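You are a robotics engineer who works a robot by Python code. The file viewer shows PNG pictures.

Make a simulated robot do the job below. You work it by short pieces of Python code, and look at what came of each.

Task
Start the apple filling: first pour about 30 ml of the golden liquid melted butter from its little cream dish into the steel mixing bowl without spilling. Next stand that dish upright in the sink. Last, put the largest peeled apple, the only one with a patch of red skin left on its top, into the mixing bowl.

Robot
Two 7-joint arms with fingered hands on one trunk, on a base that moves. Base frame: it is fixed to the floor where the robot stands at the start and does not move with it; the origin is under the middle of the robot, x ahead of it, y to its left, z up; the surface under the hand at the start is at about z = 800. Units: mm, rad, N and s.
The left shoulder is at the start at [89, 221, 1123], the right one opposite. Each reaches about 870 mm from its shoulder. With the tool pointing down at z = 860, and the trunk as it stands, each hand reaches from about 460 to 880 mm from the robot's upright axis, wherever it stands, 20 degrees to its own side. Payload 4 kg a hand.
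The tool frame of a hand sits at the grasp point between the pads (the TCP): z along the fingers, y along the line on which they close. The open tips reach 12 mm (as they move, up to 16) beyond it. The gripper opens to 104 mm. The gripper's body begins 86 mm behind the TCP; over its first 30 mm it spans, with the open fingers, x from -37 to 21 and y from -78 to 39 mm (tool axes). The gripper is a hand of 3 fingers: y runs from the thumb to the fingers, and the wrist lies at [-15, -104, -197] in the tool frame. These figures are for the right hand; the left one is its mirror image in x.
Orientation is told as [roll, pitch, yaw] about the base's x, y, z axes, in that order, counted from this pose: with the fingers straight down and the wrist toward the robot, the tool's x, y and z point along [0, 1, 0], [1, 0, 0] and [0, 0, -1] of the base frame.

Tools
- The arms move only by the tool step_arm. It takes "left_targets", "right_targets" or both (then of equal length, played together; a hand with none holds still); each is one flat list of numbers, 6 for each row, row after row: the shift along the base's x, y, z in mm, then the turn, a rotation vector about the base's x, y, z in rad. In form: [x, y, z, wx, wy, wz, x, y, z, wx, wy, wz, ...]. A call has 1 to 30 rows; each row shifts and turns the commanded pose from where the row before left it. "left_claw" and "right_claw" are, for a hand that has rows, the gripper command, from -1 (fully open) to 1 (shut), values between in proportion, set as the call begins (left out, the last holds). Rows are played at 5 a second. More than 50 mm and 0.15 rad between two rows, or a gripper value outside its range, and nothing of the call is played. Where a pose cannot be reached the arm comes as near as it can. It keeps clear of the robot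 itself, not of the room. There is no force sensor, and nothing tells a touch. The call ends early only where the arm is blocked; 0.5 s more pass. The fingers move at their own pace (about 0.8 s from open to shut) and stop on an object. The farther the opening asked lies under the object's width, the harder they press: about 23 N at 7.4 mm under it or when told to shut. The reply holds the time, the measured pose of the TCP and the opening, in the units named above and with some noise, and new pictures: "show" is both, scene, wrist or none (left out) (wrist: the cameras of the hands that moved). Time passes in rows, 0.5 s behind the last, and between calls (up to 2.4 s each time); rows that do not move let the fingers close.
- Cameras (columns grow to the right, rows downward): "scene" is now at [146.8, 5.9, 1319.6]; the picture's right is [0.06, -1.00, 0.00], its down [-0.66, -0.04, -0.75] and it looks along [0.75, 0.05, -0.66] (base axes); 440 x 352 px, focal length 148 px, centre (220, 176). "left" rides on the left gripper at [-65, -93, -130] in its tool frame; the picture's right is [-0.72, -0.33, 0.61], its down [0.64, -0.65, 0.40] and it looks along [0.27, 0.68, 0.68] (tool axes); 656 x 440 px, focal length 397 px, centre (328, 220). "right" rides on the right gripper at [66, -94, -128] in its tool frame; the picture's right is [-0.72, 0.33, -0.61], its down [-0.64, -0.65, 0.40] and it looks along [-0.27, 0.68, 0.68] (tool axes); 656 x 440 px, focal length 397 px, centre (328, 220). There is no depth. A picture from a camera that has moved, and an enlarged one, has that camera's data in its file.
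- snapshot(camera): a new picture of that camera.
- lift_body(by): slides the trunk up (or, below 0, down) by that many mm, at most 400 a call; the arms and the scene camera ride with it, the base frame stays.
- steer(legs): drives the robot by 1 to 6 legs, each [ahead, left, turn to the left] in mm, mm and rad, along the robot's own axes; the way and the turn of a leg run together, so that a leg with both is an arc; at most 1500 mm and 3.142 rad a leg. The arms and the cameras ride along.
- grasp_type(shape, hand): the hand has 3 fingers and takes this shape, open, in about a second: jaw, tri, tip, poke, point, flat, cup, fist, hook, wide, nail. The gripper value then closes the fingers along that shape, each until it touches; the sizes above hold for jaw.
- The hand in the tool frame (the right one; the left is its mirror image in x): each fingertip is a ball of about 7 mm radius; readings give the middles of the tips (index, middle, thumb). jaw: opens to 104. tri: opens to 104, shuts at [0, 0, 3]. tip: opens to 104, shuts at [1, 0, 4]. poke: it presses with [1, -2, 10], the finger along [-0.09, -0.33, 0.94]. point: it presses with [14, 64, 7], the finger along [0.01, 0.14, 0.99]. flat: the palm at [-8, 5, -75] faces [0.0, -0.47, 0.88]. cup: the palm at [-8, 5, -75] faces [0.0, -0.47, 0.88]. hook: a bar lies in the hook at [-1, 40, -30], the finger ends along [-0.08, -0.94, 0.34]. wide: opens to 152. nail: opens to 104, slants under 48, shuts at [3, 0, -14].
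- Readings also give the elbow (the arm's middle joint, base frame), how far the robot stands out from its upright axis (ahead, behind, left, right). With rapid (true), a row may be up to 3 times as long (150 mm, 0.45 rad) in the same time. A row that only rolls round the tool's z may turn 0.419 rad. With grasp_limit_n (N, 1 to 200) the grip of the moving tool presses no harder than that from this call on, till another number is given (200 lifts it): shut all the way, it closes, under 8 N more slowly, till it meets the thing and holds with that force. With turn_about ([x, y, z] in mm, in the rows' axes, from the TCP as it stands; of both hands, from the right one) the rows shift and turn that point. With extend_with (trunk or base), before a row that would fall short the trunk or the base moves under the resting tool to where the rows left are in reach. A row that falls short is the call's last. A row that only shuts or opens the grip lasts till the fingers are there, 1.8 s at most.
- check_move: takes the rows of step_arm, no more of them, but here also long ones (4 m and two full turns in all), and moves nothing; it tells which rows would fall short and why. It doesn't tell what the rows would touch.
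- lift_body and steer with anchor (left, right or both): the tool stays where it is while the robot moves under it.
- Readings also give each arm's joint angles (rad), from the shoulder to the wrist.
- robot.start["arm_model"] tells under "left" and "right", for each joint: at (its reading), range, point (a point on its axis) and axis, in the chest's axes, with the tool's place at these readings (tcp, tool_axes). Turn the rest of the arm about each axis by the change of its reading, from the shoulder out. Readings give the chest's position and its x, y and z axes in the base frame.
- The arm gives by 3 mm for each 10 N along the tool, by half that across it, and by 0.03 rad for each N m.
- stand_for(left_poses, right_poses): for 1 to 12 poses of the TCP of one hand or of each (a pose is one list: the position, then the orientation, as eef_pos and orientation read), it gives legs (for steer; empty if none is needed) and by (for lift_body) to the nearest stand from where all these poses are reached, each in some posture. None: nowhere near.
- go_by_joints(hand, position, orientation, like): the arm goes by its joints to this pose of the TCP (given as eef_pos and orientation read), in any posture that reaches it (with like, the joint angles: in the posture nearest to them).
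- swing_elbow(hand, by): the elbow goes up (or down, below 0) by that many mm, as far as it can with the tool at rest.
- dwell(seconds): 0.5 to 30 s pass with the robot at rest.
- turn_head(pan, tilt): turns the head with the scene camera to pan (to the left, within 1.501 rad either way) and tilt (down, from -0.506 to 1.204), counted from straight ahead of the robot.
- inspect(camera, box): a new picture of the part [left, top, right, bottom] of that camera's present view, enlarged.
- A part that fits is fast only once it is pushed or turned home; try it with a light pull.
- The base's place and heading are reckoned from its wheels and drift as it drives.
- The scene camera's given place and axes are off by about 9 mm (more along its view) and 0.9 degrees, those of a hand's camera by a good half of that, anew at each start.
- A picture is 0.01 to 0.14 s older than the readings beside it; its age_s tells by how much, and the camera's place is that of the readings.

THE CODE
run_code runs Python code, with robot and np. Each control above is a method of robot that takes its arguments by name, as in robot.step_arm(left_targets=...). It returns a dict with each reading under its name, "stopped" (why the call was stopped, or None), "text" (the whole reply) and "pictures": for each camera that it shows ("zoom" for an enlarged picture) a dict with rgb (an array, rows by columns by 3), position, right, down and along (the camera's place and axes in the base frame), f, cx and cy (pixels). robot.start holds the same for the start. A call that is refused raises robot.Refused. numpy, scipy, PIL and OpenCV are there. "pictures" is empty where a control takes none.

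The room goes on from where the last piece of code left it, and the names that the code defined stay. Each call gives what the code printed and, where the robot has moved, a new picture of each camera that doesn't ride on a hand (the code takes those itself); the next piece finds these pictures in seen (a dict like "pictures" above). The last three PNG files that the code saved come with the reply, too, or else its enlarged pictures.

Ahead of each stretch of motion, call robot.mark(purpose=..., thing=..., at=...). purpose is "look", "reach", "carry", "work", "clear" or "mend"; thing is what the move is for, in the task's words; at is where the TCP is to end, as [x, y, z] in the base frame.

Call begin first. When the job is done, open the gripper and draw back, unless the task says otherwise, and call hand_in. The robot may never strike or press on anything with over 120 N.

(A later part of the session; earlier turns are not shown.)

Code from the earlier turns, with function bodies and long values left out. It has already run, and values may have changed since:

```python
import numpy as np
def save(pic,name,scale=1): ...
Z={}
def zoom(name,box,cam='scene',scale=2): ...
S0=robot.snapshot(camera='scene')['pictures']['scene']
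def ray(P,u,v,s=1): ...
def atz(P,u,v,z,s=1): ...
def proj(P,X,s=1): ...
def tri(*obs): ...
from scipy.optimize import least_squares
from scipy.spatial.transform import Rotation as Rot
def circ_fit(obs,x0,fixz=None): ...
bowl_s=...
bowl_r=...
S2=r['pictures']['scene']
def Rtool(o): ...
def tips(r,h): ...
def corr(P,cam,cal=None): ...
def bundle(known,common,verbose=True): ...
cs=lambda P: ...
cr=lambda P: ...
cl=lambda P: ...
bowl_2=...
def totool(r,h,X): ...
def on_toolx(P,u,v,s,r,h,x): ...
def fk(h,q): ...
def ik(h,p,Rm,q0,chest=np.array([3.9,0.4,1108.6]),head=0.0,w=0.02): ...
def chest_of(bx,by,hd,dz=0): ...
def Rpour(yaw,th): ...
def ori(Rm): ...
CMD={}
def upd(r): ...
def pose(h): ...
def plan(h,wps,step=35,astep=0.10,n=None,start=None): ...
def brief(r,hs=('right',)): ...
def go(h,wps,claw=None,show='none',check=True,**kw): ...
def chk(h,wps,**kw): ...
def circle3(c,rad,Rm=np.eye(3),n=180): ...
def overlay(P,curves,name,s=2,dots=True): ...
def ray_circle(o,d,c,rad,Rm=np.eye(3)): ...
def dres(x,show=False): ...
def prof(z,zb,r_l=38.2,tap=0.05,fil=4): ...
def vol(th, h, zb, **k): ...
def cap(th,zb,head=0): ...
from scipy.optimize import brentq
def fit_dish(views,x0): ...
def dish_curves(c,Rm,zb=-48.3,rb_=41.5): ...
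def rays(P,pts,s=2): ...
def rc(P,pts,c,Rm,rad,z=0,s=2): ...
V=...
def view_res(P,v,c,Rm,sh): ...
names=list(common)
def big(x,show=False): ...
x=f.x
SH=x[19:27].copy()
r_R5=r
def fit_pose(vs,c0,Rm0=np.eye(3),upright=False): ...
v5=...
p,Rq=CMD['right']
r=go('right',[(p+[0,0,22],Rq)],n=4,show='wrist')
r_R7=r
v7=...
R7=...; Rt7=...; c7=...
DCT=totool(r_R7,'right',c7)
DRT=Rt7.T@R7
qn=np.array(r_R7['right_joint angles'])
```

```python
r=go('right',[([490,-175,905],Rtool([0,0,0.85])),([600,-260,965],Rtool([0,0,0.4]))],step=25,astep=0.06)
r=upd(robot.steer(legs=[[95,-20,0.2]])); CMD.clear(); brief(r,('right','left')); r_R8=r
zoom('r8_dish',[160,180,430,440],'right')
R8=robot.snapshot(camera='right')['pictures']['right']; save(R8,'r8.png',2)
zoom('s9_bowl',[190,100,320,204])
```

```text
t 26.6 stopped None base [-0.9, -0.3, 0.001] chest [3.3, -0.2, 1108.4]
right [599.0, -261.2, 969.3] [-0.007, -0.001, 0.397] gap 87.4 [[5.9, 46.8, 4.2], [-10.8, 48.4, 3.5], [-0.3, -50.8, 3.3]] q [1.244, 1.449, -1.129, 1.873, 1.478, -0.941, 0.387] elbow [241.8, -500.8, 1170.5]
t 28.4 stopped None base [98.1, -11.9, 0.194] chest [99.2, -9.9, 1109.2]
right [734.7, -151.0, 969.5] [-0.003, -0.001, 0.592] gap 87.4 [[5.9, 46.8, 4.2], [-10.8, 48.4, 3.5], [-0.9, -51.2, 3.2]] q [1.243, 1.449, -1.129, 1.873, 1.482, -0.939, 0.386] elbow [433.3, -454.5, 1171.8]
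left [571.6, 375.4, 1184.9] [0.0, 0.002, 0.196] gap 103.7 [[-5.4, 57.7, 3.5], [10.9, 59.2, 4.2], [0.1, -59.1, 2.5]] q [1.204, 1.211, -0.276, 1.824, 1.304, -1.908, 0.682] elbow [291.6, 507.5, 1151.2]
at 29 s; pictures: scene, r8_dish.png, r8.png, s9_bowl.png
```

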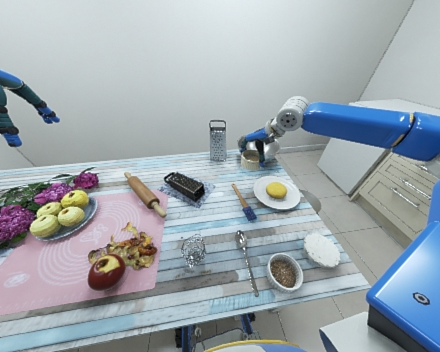

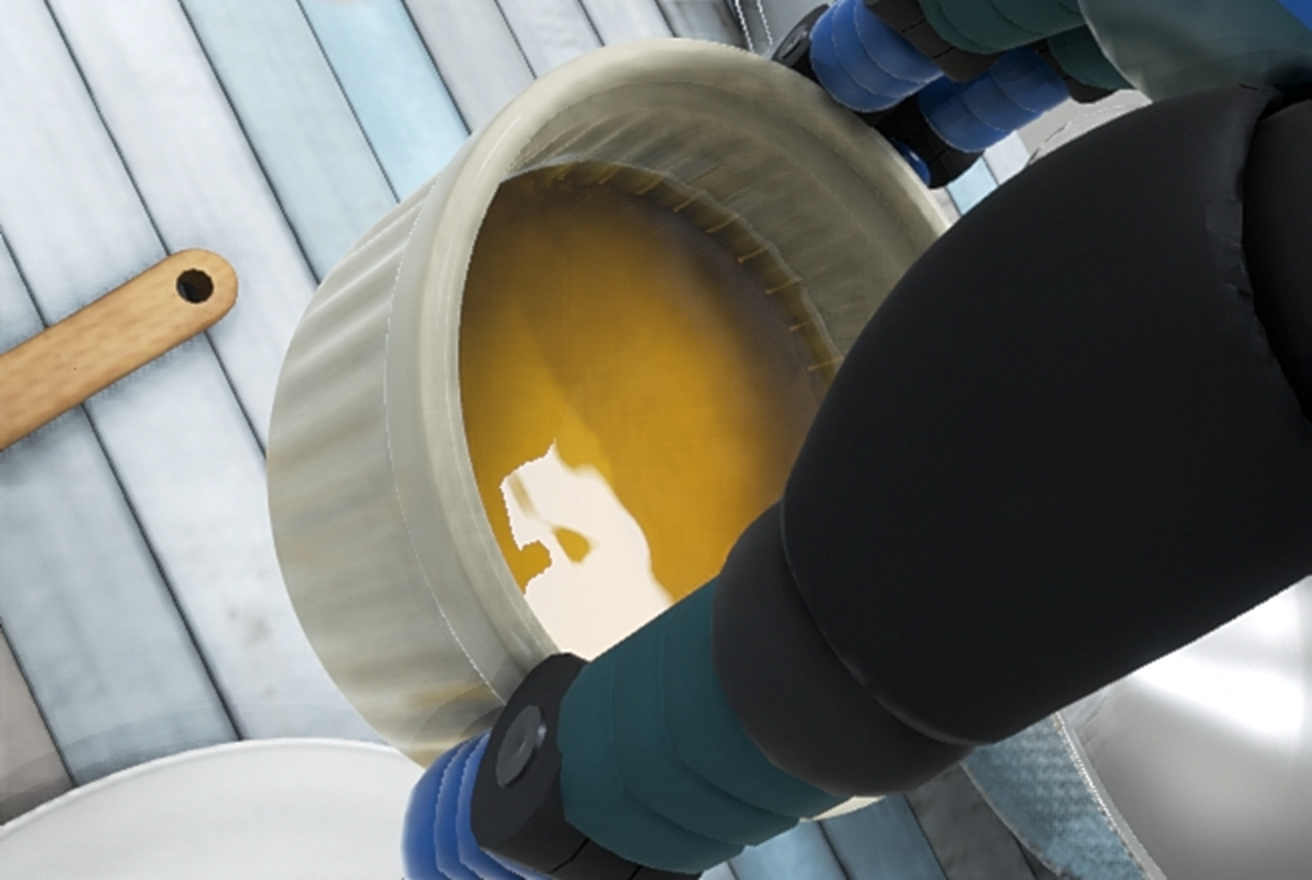

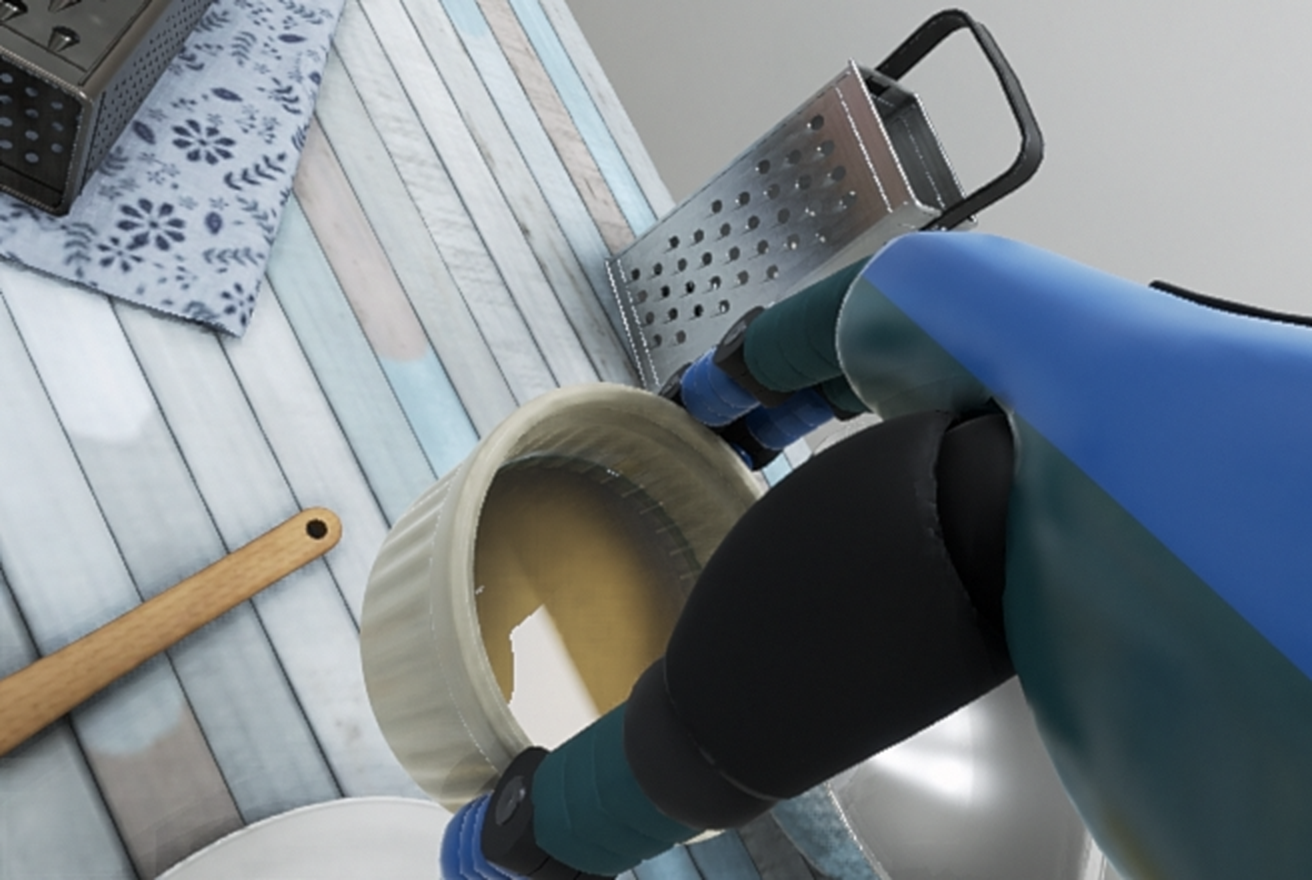

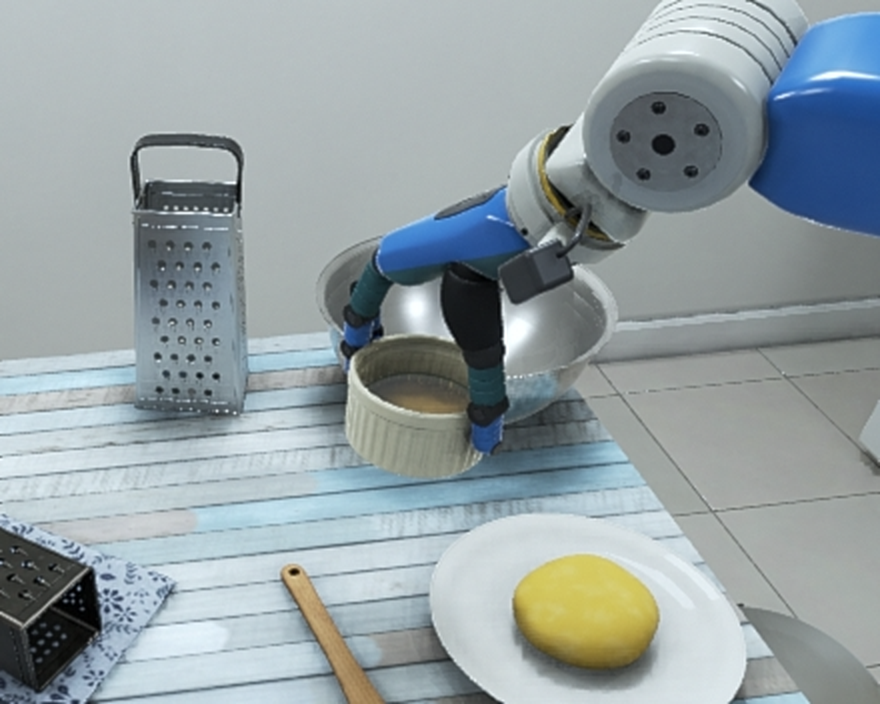

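```python
b9=[(317,290),(335,258),(378,238),(600,280),(618,315),(600,348),(550,368)]
print('bowl now',circ_fit([(cs(Z['s9_bowl']),b9,2)],[970,-240,900,120],899.5))
print('brush',tri((cs(Z['s9_bowl']),293,573,2),(cr(R8),317,528,2)),'gratL',tri((cs(Z['s9_bowl']),135,408,2),(cr(R8),606,260,2)),'cloth',tri((cs(Z['s9_bowl']),176,583,2),(cr(R8),241,337,2)))
k=38+3*len(V); print({n:x[k+3*i:k+3*i+3].round(1) for i,n in enumerate(names)})
overlay(cr(R8),[circle3([968.3,-237.4,899.5],119.5)],'ov.png')
print(SH)
def prof(z,zb,r_l=38.6,tap=0.04,fil=4):
    r=r_l+tap*(z+23.6); r=np.where(z>-6,39.85,np.minimum(r,39.85))
    h=np.clip(z-zb,0,fil); return r-fil+np.sqrt(np.maximum(fil**2-(fil-h)**2,0))
def cap(th,zb,head=0): return vol(th,-SH[0]*np.sin(th)+SH[1]+head,zb)
for zb in (-41,-39.5,-38,-36):
    V0=vol(0,-24.3,zb)
    print(zb,round(V0,1),[round(float(np.degrees(brentq(lambda t:cap(t,zb)-(V0-d),0.2,1.5))),1) for d in (0,10,20,25,30,35,40)])
```

```text
bowl now (array([ 966.847, -241.963,  897.382,  117.893]), np.float64(1.1199871382082052))
brush (array([749.909, -83.12 , 806.769]), [0.1, 0.1]) gratL (array([967.619,  31.77 , 799.794]), [0.2, 0.2]) cloth (array([749.795,   0.196, 801.935]), [0.0, 0.0])
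{'brush': array([747.9, -79.9, 810.7]), 'cloth': array([744.8,   2.4, 805.8]), 'gratR': array([954.1, -56.5, 800.7]), 'gratL': array([966.5,  35.1, 801.3]), 'smudge': array([ 533. , -234.7,  801.4]), 'corner': array([ 335.1, -421. ,  800.9]), 'tile1': array([  875.3, -1116.3,    -0.3]), 'gr2': array([755.5, 218.3, 859.3]), 'gr3': array([802.8, 187.6, 855.1]), 'gr4': array([705.4,  54.6, 864.9])}
[ 42.361   2.516  38.393 -23.609  39.672 -41.086  44.631  -5.931]
-41 75.9 [33.6, 36.5, 39.9, 41.7, 43.8, 46.0, 48.5]
-39.5 69.1 [34.0, 37.1, 40.8, 42.9, 45.3, 47.9, 50.9]
-38 62.3 [34.4, 37.8, 42.0, 44.5, 47.2, 50.3, 53.9]
-36 53.2 [35.1, 39.2, 44.3, 47.4, 50.9, 55.2, 60.3]
at 29 s; pictures: ov.png
```

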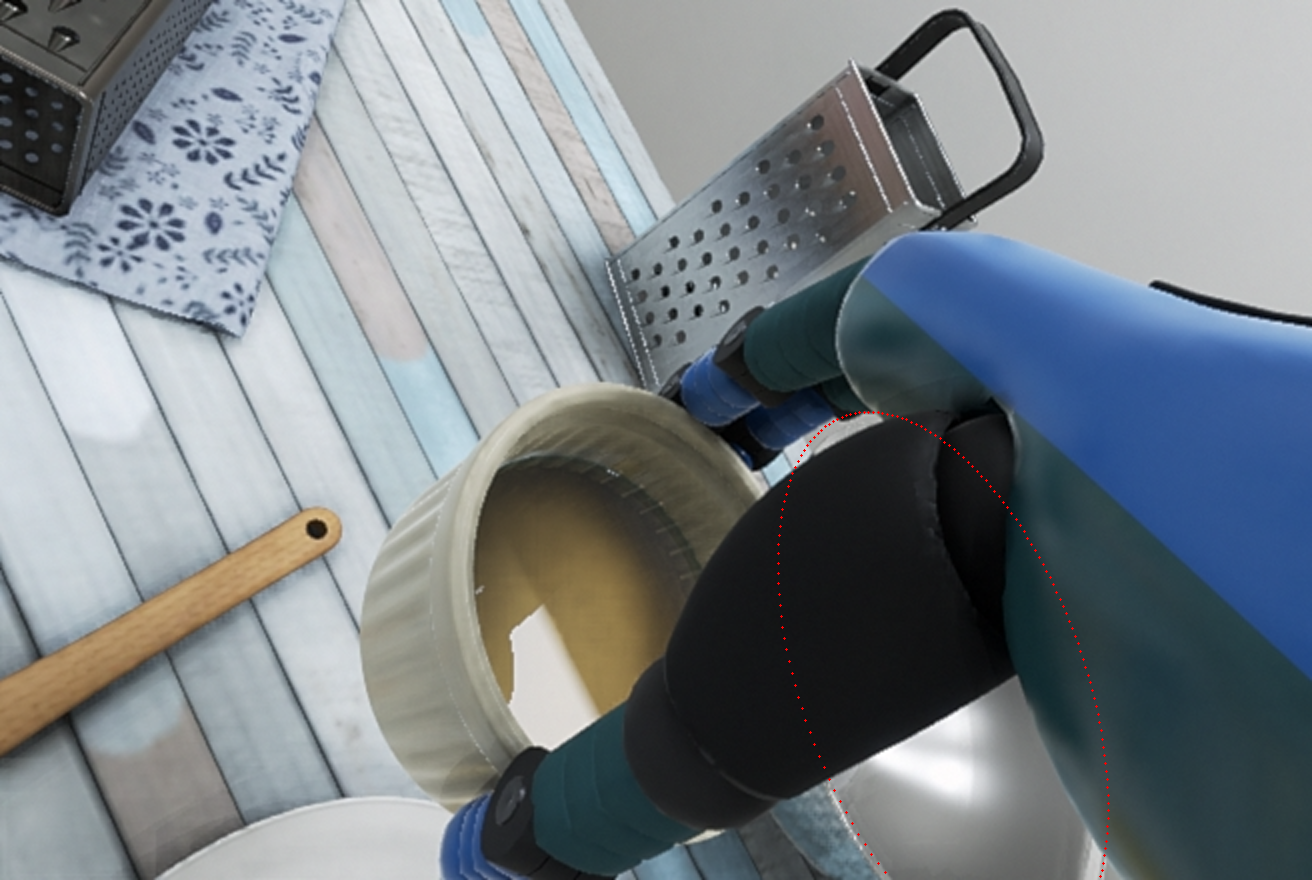

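```python
PY=0.2
LIPT=DCT+np.array([SH[0],0,0])   # lip in tool frame
def pour_pose(th,lip):
    Rm=Rpour(PY,np.radians(th)); return (np.array(lip,float)-Rm@LIPT,Rm)
wps=[([850,-235,965],Rtool([0,0,0.33])),pour_pose(6,[930,-236,962]),pour_pose(29,[945,-238,932])]
chk('right',wps+[pour_pose(52,[945,-238,922])],step=25,astep=0.06)
robot.mark(purpose='carry',thing='cream dish with melted butter',at=[float(v) for v in wps[-1][0]])
r=go('right',wps,step=25,astep=0.06); r_P1=r
```

```text
25 every row is in reach
right fingertips at the last pose, as now bent (base frame): [[997.0, -261.0, 939.0], [1000.0, -271.0, 952.0], [902.0, -284.0, 944.0]]
t 33.4 stopped None base [98.0, -11.9, 0.194] chest [102.0, -9.4, 1110.2]
right [951.3, -278.7, 940.7] [-0.503, -0.001, 0.198] gap 87.0 [[5.9, 46.8, 4.2], [-11.2, 46.5, 4.0], [0.5, -51.1, 4.2]] q [1.408, 0.956, -1.367, 0.923, 1.031, -0.997, 0.297] elbow [527.4, -326.8, 1140.8]
at 34 s; pictures: scene
```

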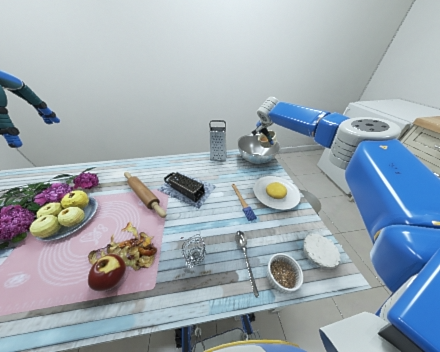

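```python
zoom('p1_dish',[160,180,430,440],'right')
P1=robot.snapshot(camera='right')['pictures']['right']; save(P1,'p1.png',1.5)
zoom('p1_s',[230,120,295,172])
```

```text
at 34 s; pictures: p1_dish.png, p1.png, p1_s.png
```

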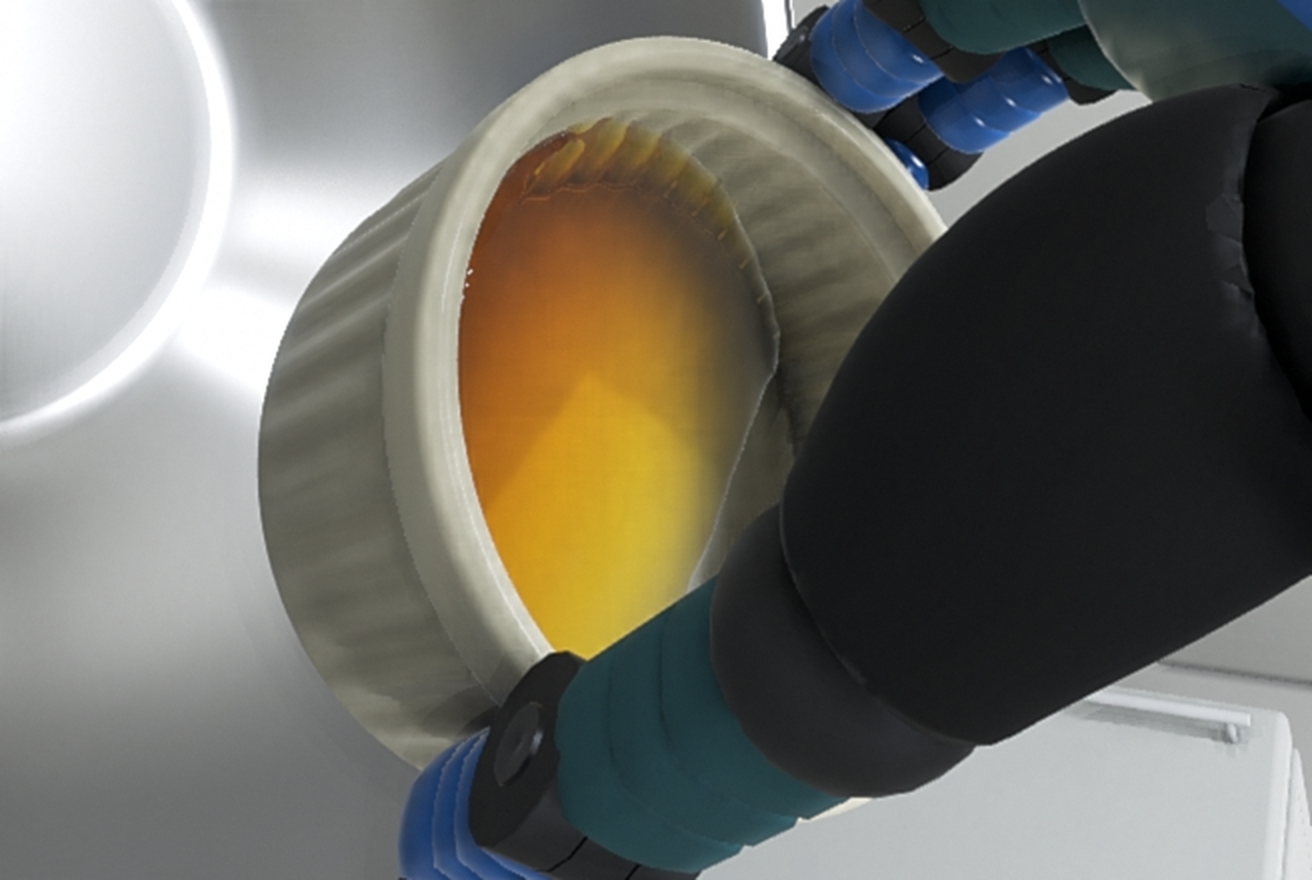

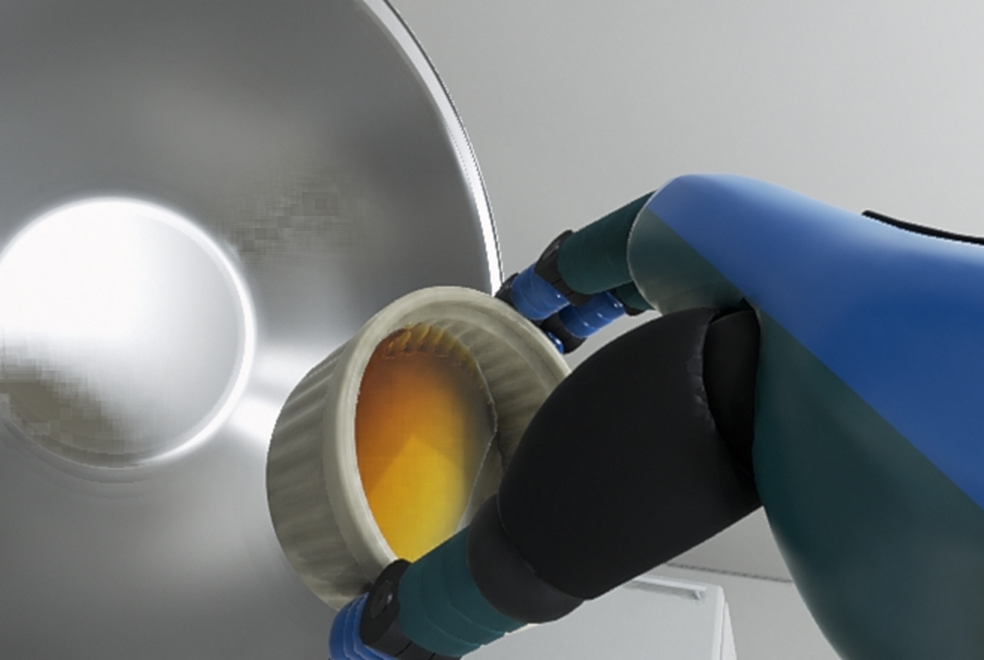

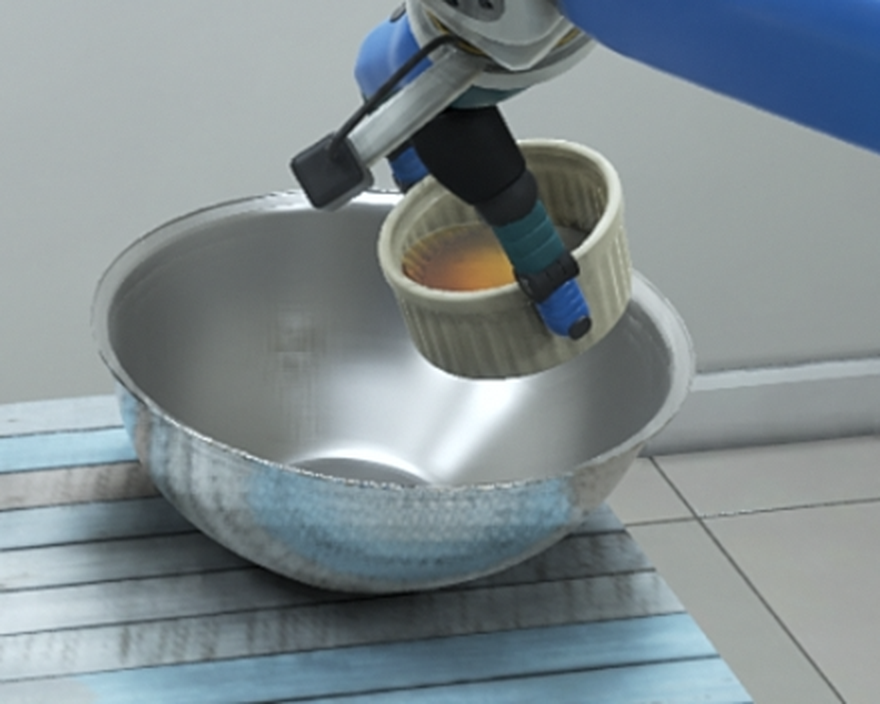

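```python
vp1=[dict(P=cr(Z['p1_dish']),w=2,out=[(535,78),(600,44),(665,36),(735,48),(790,70),(890,152),(945,228),(830,815),(868,798)],inn=[(490,198),(467,262),(458,350),(465,450),(488,535),(520,600),(553,650)],
  base=[(320,268),(280,345),(259,450),(268,550),(305,650),(360,725),(410,765)],band=[(384,350),(388,460),(412,550),(450,635),(495,700)])]
def dish_guess(r):
    Rt_=Rtool(r['right_orientation']); return np.array(r['right_eef_pos'])+Rt_@DCT,Rt_@DRT
cp,Rp=fit_pose(vp1,*dish_guess(r_P1)); Rt_=Rtool(r_P1['right_orientation'])
print(cp,totool(r_P1,'right',cp),Rp[:,2]@Rt_,'tilt',np.degrees(np.arccos(Rp[2,2])))
def wall_hit(P,pts,c,Rm):
    o,d=rays(P,pts); o=(o-c)@Rm; d=d@Rm; out=[]
    for di in d:
        rr=38.4
        for _ in range(4):
            a=di[0]**2+di[1]**2; b=o[:2]@di[:2]; cc=o[:2]@o[:2]-rr*rr; t=(-b+np.sqrt(max(b*b-a*cc,0)))/a; X=o+t*di; rr=38.4+0.04*(X[2]+23.6)
        out.append(X)
    return np.array(out)
P=cr(Z['p1_dish'])
W=wall_hit(P,[(580,124),(612,118),(655,133),(700,165),(730,205),(755,260),(772,310),(778,350)],cp,Rp)
hs=(W@Rp.T)[:,2]; print('wall z in dish',W[:,2],'h',hs)
th=np.arccos(Rp[2,2])
for h in (np.mean(hs[1:6]),np.mean(hs[1:6])-1):
    B=np.array([(atz(P,u,v,cp[2]+h,2)-cp)@Rp for u,v in [(765,390),(745,440),(725,490),(705,550),(690,588)]]); print('h',h,'bottom',B[:,2],np.hypot(B[:,0],B[:,1]))
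    zb=B[2:,2].mean(); print('V tilted',vol(th,h,zb),'V upright',vol(0,-23.6,zb))
W7=wall_hit(cr(Z['r7_dish']),v7[0]['liq'],c7,R7); print('upright level',(W7@R7.T)[:,2])
```

```text
rms 0.34
[ 950.154 -274.816  952.605] [ -2.205  -0.348 -12.375] [-0.054 -0.01  -0.998] tilt 25.7215182605155
wall z in dish [-11.598 -11.333 -15.14  -18.923 -22.839 -27.579 -30.796 -33.602] h [-24.509 -22.932 -23.128 -22.37  -22.074 -21.999 -21.45  -21.651]
h -22.500413654369037 bottom [-35.311 -35.372 -35.429 -35.901 -35.951] [33.943 27.539 23.284 22.692 23.721]
V tilted 52.120115482747465 V upright 55.46478219088387
h -23.500413654369037 bottom [-36.868 -36.93  -36.987 -37.463 -37.514] [35.406 28.913 24.5   23.62  24.426]
V tilted 53.74100859256761 V upright 62.57157255580623
upright level [-25.663 -23.121 -22.756 -22.817 -23.047 -23.999]
at 34 s; pictures: none, as the robot has not moved
```

```python
w=pour_pose(50,[945,-238,922])
robot.mark(purpose='work',thing='pour melted butter into the steel mixing bowl',at=[float(v) for v in w[0]])
rows,end=plan('right',[pour_pose(39,[945,-238,926]),w],n=17)
rows=np.vstack([rows,np.zeros((4,6))])
r=upd(robot.step_arm(right_targets=[float(v) for v in rows.ravel()])); CMD['right']=end; brief(r); r_P2=r
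zoom('p2_dish',[160,180,430,440],'right')
P2=robot.snapshot(camera='right')['pictures']['right']; save(P2,'p2.png',1.5)
zoom('p2_s',[230,120,295,172])
```

```text
t 38.2 stopped None base [98.0, -11.9, 0.194] chest [101.3, -9.9, 1116.3]
right [948.8, -270.5, 944.6] [-0.87, -0.003, 0.202] gap 86.9 [[6.9, 47.2, 4.3], [-11.2, 46.5, 4.0], [0.5, -51.1, 4.2]] q [1.445, 0.873, -1.531, 0.997, 0.705, -1.127, 0.449] elbow [534.7, -304.1, 1143.3]
at 39 s; pictures: scene, p2_dish.png, p2.png, p2_s.png
```

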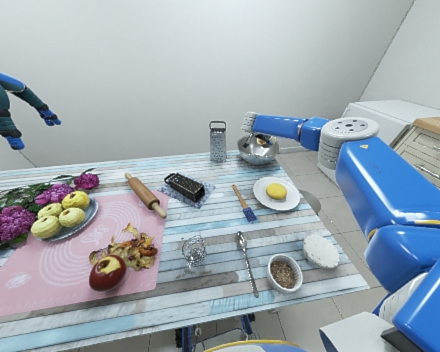

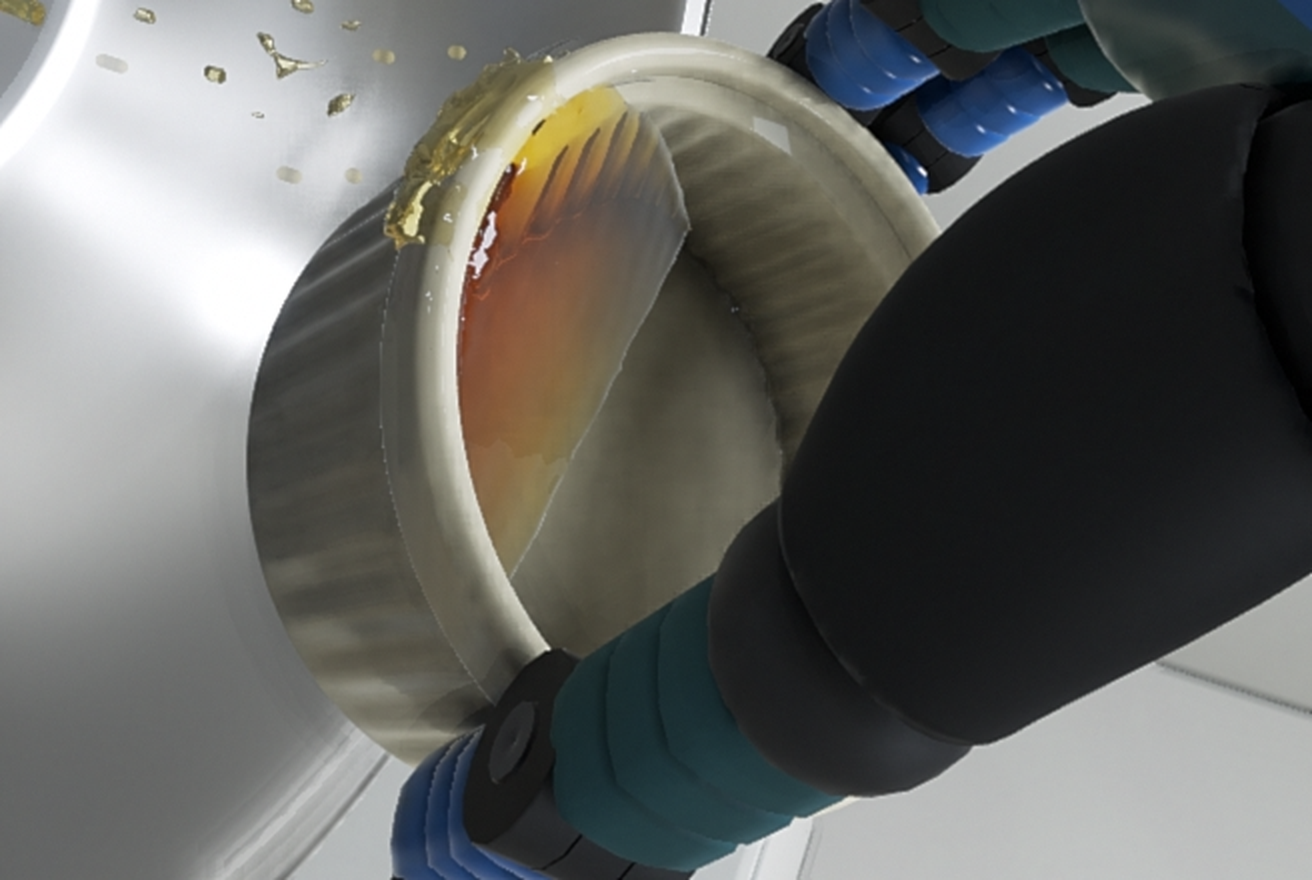

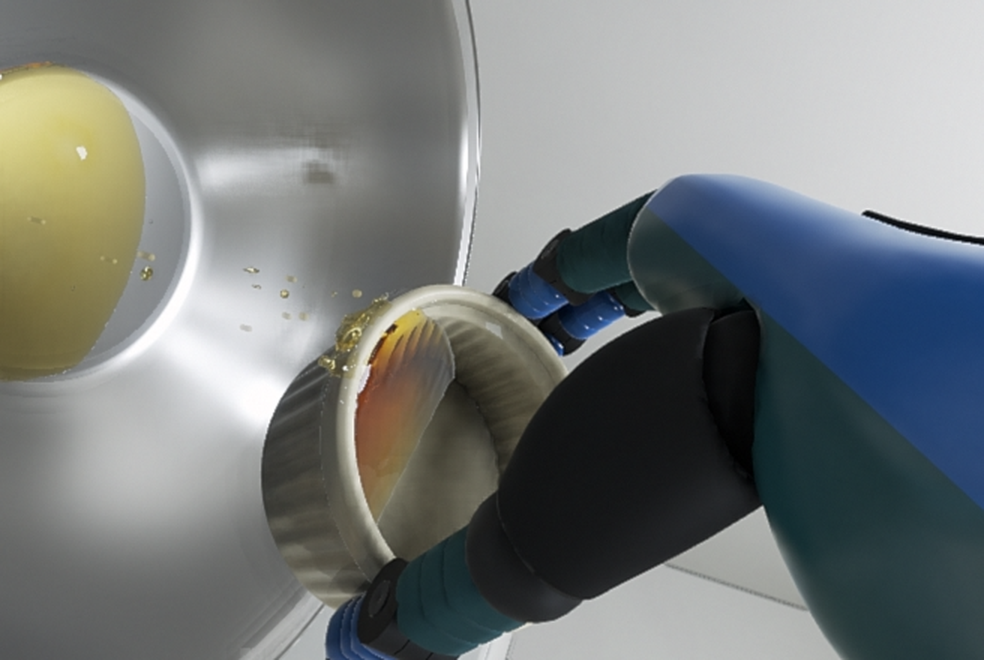

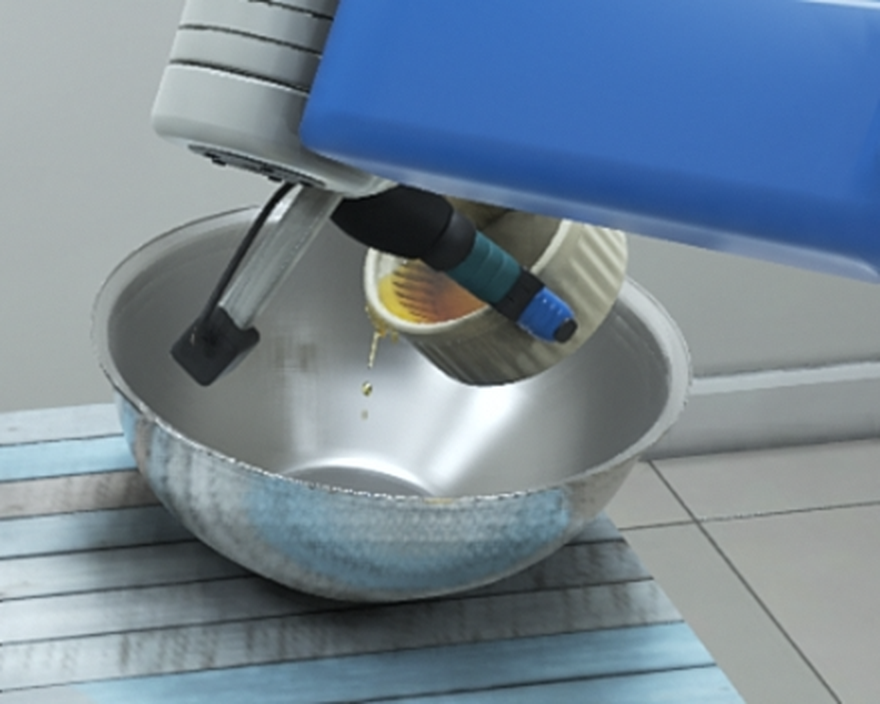

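```python
zoom('p3_dish',[160,180,430,440],'right')
zoom('p3_pool',[0,20,200,270],'right')
```

```text
at 42 s; pictures: p3_dish.png, p3_pool.png
```

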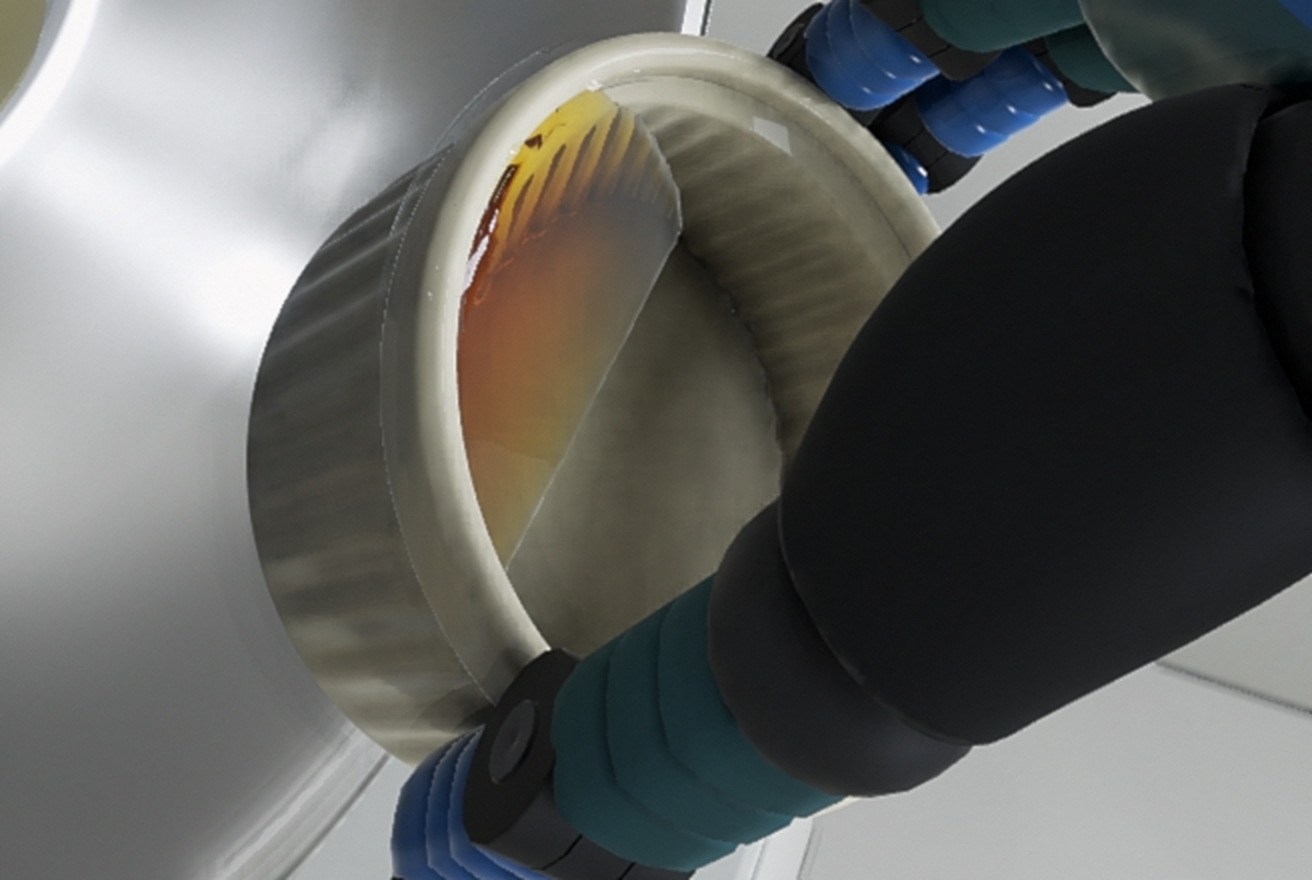

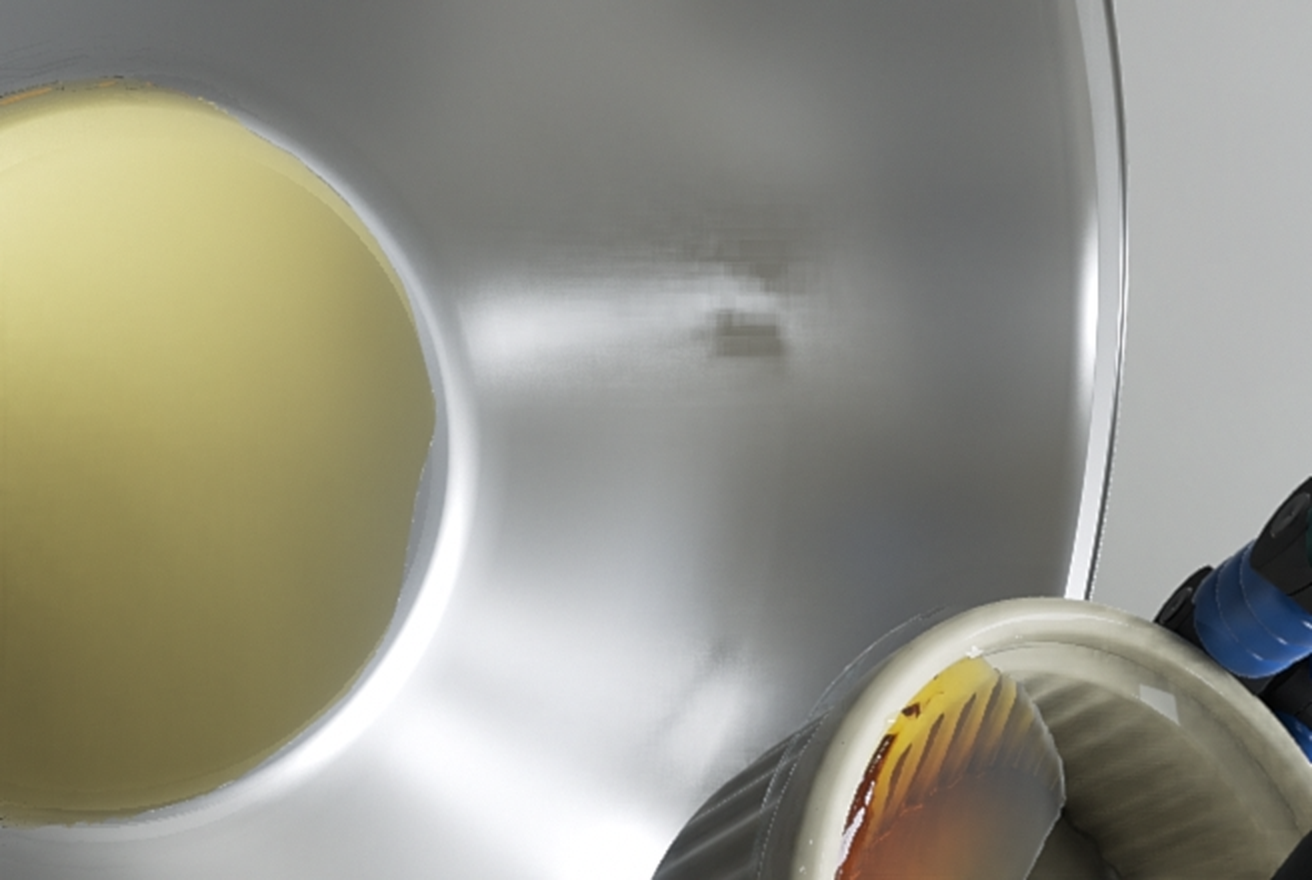

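```python
vp3=[dict(P=cr(Z['p3_dish']),w=2,out=[(530,76),(595,41),(660,32),(730,44),(785,66),(885,146),(940,232),(830,812),(858,799)],inn=[(490,200),(467,265),(458,350),(465,455),(487,530),(518,598),(550,648)],
  base=[(325,240),(275,330),(248,440),(256,545),(295,645),(345,715),(400,760)],band=[(381,350),(386,460),(410,550),(448,635),(492,697)])]
cp3,Rp3=fit_pose(vp3,*dish_guess(r_P2)); Rt_=Rtool(r_P2['right_orientation'])
print(cp3,totool(r_P2,'right',cp3),Rp3[:,2]@Rt_,'tilt',np.degrees(np.arccos(Rp3[2,2])))
P=cr(Z['p3_dish']); th3=np.arccos(Rp3[2,2])
W=wall_hit(P,[(612,97),(637,114),(657,142),(673,178),(681,215)],cp3,Rp3)
hs=(W@Rp3.T)[:,2]; print('wall z',W[:,2],'h',hs,'lip h',-SH[0]*np.sin(th3)+SH[1])
bp=[(665,265),(635,325),(600,385),(565,450),(535,510),(510,565)]
for h in (-27,-28,-29):
    B=np.array([(atz(P,u,v,cp3[2]+h,2)-cp3)@Rp3 for u,v in bp]); zb=B[1:,2].mean()
    print('h',h,'bottom',B[:,2].round(1),np.hypot(B[:,0],B[:,1]).round(0),'V',vol(th3,h,zb).round(1),'V0',vol(0,-23.6,zb).round(1),vol(0,-24.3,zb).round(1))
F=wall_hit(P,[(690,250),(720,285),(750,340),(772,400),(782,460)],cp3,Rp3); print('floor corner z',F[:,2])
pool=[(210,103),(290,150),(360,220),(410,300),(434,400),(400,610),(340,700),(260,770),(160,808),(60,824)]
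print('pool',circ_fit([(cr(Z['p3_pool']),pool,2)],[968,-240,805,42],805))
```

```text
rms 0.35
[ 946.77  -262.217  954.256] [ -1.886  -0.298 -12.74 ] [-0.083 -0.006 -0.997] tilt 45.10821468981248
wall z [ -5.168 -11.897 -18.46  -25.074 -31.331] h [-26.638 -26.912 -26.608 -25.934 -25.576] lip h -27.4939171299769
h -27 bottom [-38.  -38.4 -37.4 -37.2 -37.6 -38.5] [34. 22. 10.  1. 10. 18.] V 37.4 V0 64.9 61.6
h -28 bottom [-40.6 -41.  -40.1 -39.9 -40.3 -41.2] [36. 24. 12.  1.  9. 16.] V 40.0 V0 77.0 73.6
h -29 bottom [-43.3 -43.7 -42.8 -42.6 -43.  -43.9] [38. 26. 14.  2.  8. 15.] V 42.8 V0 88.9 85.7
floor corner z [-36.031 -36.037 -36.519 -36.462 -36.532]
pool (array([ 961.53 , -240.292, -480.991,   49.299]), np.float64(0.3012882301955347))
at 42 s; pictures: none, as the robot has not moved
```

```python
ZB=-36.7; V0=55.0
Vn=cap(th3,ZB,0.9); tht=brentq(lambda t:cap(t,ZB,0.9)-(V0-30),0.3,1.4)
print(Vn,np.degrees(tht),vol(0,-24.2,ZB))
hand_t=50+(np.degrees(tht)-np.degrees(th3))*1.06; print(hand_t)
w=pour_pose(hand_t,[945,-238,921])
robot.mark(purpose='work',thing='pour melted butter into the steel mixing bowl',at=[float(v) for v in w[0]])
rows,end=plan('right',[w],n=9)
rows=np.vstack([rows,np.zeros((8,6))])
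r=upd(robot.step_arm(right_targets=[float(v) for v in rows.ravel()])); CMD['right']=end; brief(r); r_P4=r
zoom('p4_s',[230,120,295,172])
```

```text
36.18293166095626 52.241230089333015 56.90533537001573
57.56099632349177
t 45.0 stopped None base [98.0, -11.9, 0.194] chest [101.3, -9.8, 1116.3]
right [949.0, -267.0, 949.7] [-1.001, 0.003, 0.2] gap 86.7 [[6.3, 45.5, 3.7], [-11.2, 46.5, 4.0], [0.5, -51.1, 4.2]] q [1.454, 0.833, -1.58, 0.997, 0.616, -1.185, 0.459] elbow [541.3, -290.4, 1144.0]
at 45 s; pictures: scene, p4_s.png
```

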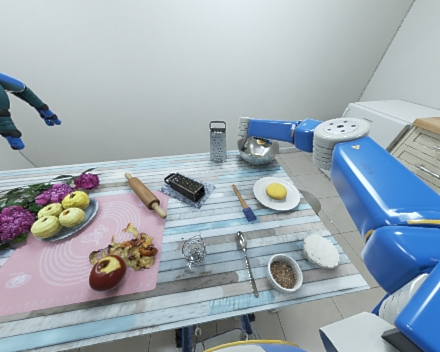

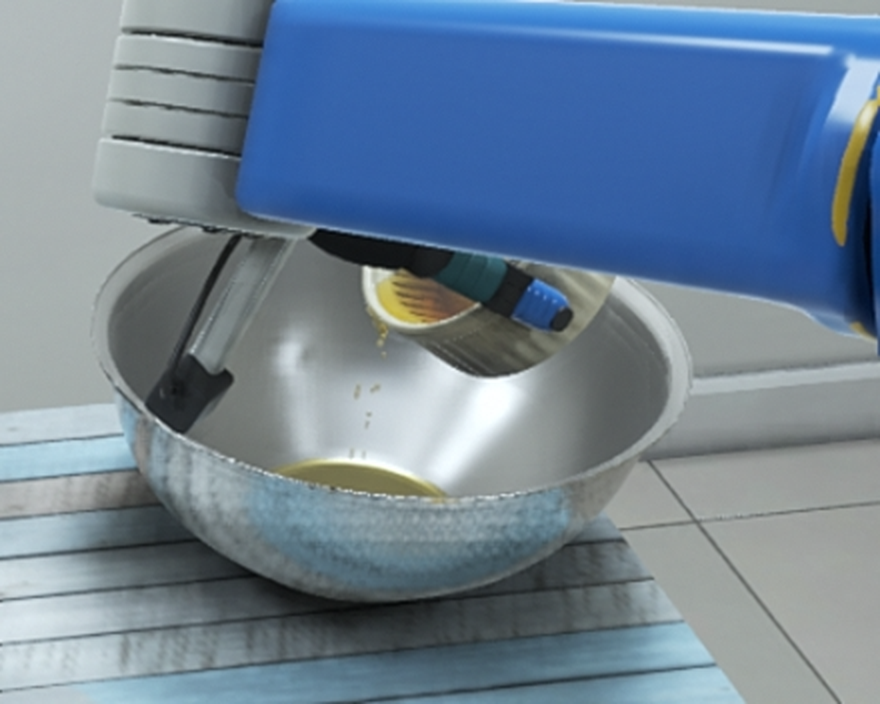

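```python
zoom('p4_dish',[160,180,430,440],'right')
zoom('p4_pool',[0,0,200,250],'right')
```

```text
at 47 s; pictures: p4_dish.png, p4_pool.png
```

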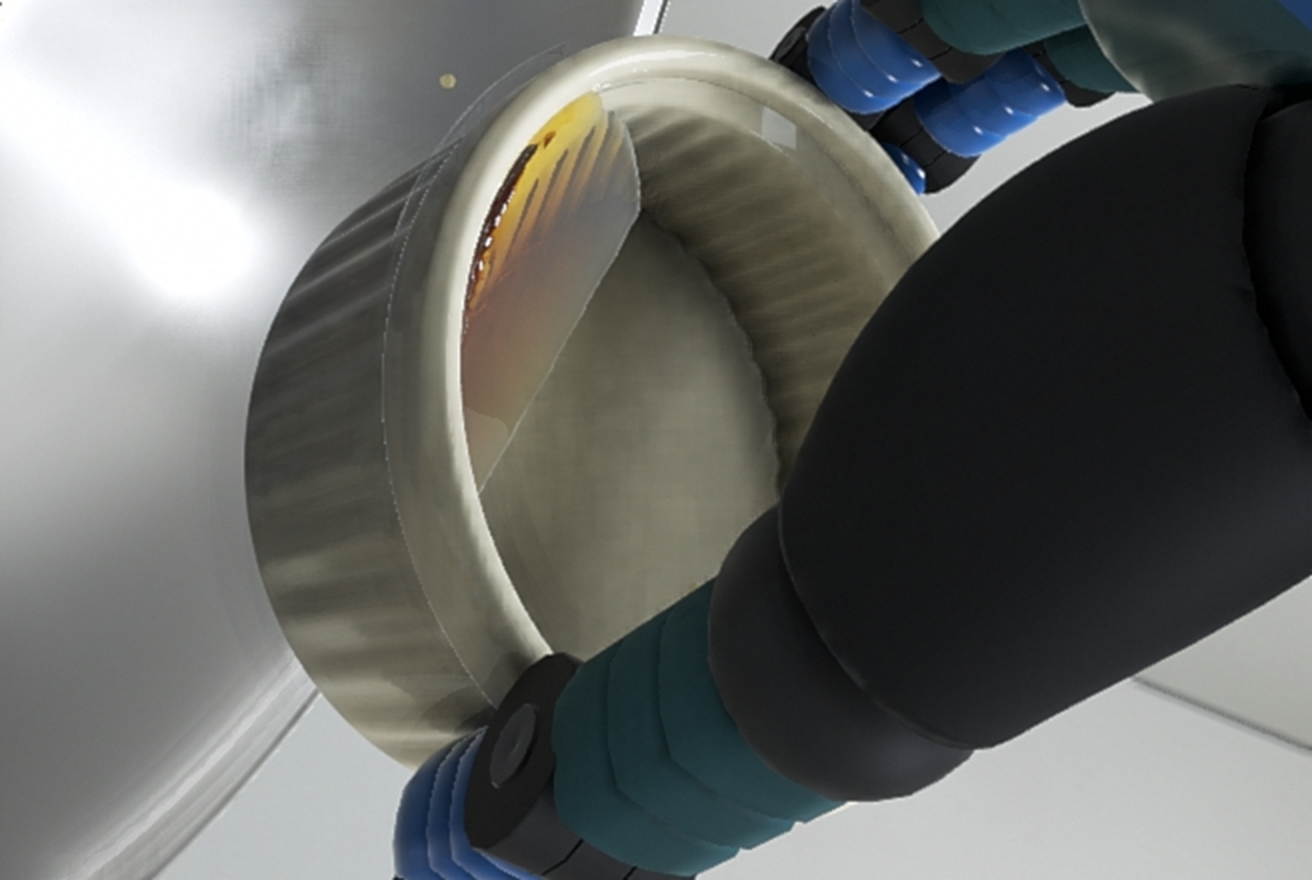

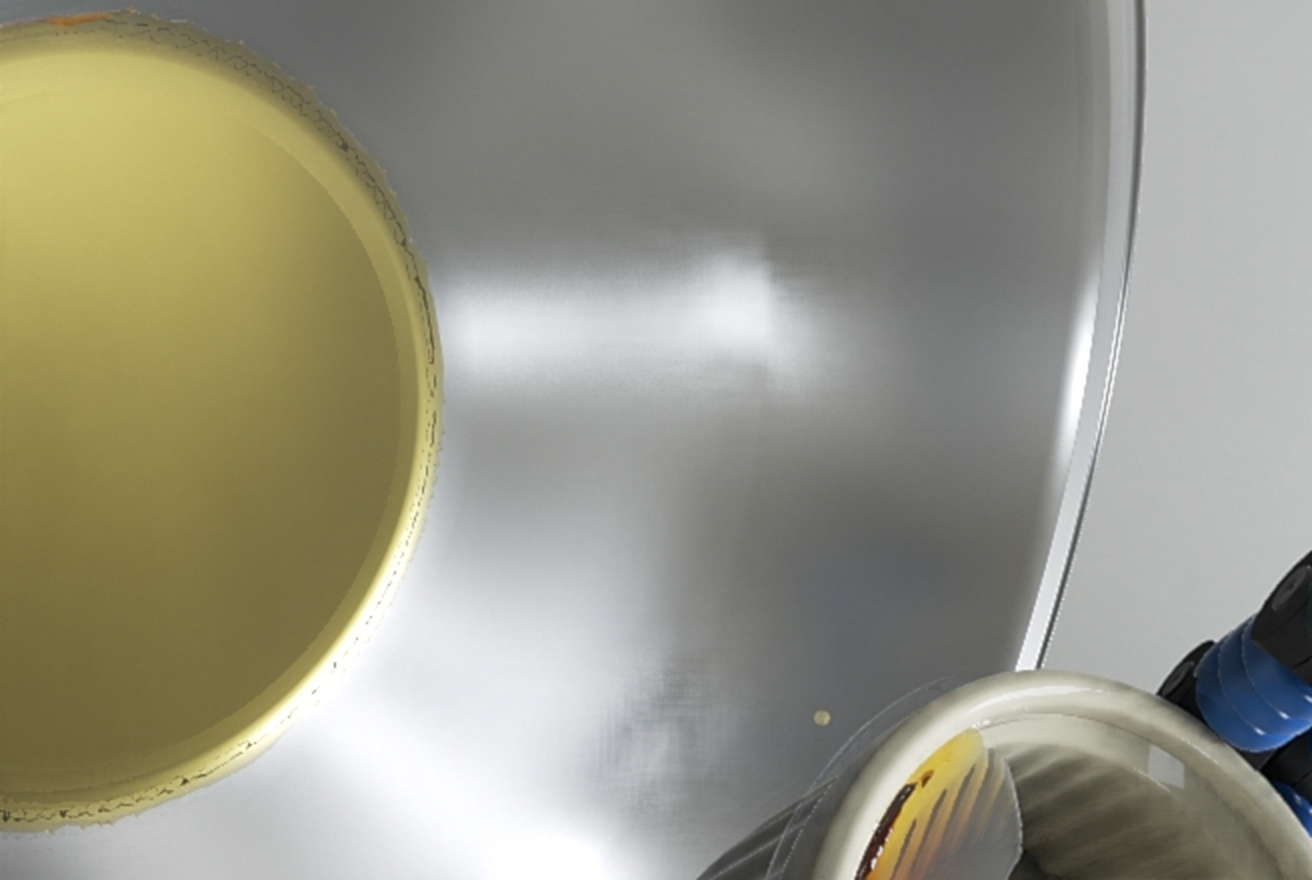

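```python
vp4=[dict(P=cr(Z['p4_dish']),w=2,out=[(530,80),(595,44),(660,34),(730,46),(785,68),(885,148),(940,234),(858,802)],inn=[(492,200),(470,265),(461,350),(467,455),(489,530),(520,600),(552,650)],
  base=[(325,240),(273,330),(246,440),(254,545),(293,650),(345,718),(400,762)],band=[(383,350),(388,460),(412,550),(450,637),(494,699)])]
cp4,Rp4=fit_pose(vp4,*dish_guess(r_P4)); Rt_=Rtool(r_P4['right_orientation'])
print(cp4,totool(r_P4,'right',cp4),Rp4[:,2]@Rt_,'tilt',np.degrees(np.arccos(Rp4[2,2])))
P=cr(Z['p4_dish']); th4=np.arccos(Rp4[2,2])
W=wall_hit(P,[(603,100),(622,120),(634,150),(640,190)],cp4,Rp4)
print('wall h',(W@Rp4.T)[:,2],'lip h',-SH[0]*np.sin(th4)+SH[1])
bp=[(625,240),(595,290),(560,352),(520,420),(485,482)]
for h in (-29.5,-30,-30.5,-31):
    B=np.array([(atz(P,u,v,cp4[2]+h,2)-cp4)@Rp4 for u,v in bp]); zb=B[1:,2].mean()
    print('h',h,'bottom',B[:,2].round(1),'V',vol(th4,h,zb).round(1))
pool=[(130,10),(240,42),(330,105),(395,195),(435,310),(444,420),(420,540),(370,640),(290,730),(190,798),(70,830)]
print('pool',circ_fit([(cr(Z['p4_pool']),pool,2)],[968,-240,805,42],806.5))
```

```text
rms 0.33
[ 946.73  -257.696  955.502] [  0.278  -0.394 -11.187] [-0.092 -0.003 -0.996] tilt 52.07010114531756
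wall h [-29.649 -30.004 -29.781 -29.505] lip h -30.896439252838434
h -29.5 bottom [-36.3 -36.  -36.5 -36.4 -36.7] V 26.1
h -30 bottom [-38.1 -37.8 -38.2 -38.1 -38.5] V 27.5
h -30.5 bottom [-39.8 -39.5 -39.9 -39.8 -40.2] V 29.0
h -31 bottom [-41.5 -41.2 -41.7 -41.6 -42. ] V 30.4
pool (array([ 964.362, -241.177,  805.001,   53.023]), np.float64(0.24937050936957558))
at 47 s; pictures: none, as the robot has not moved
```

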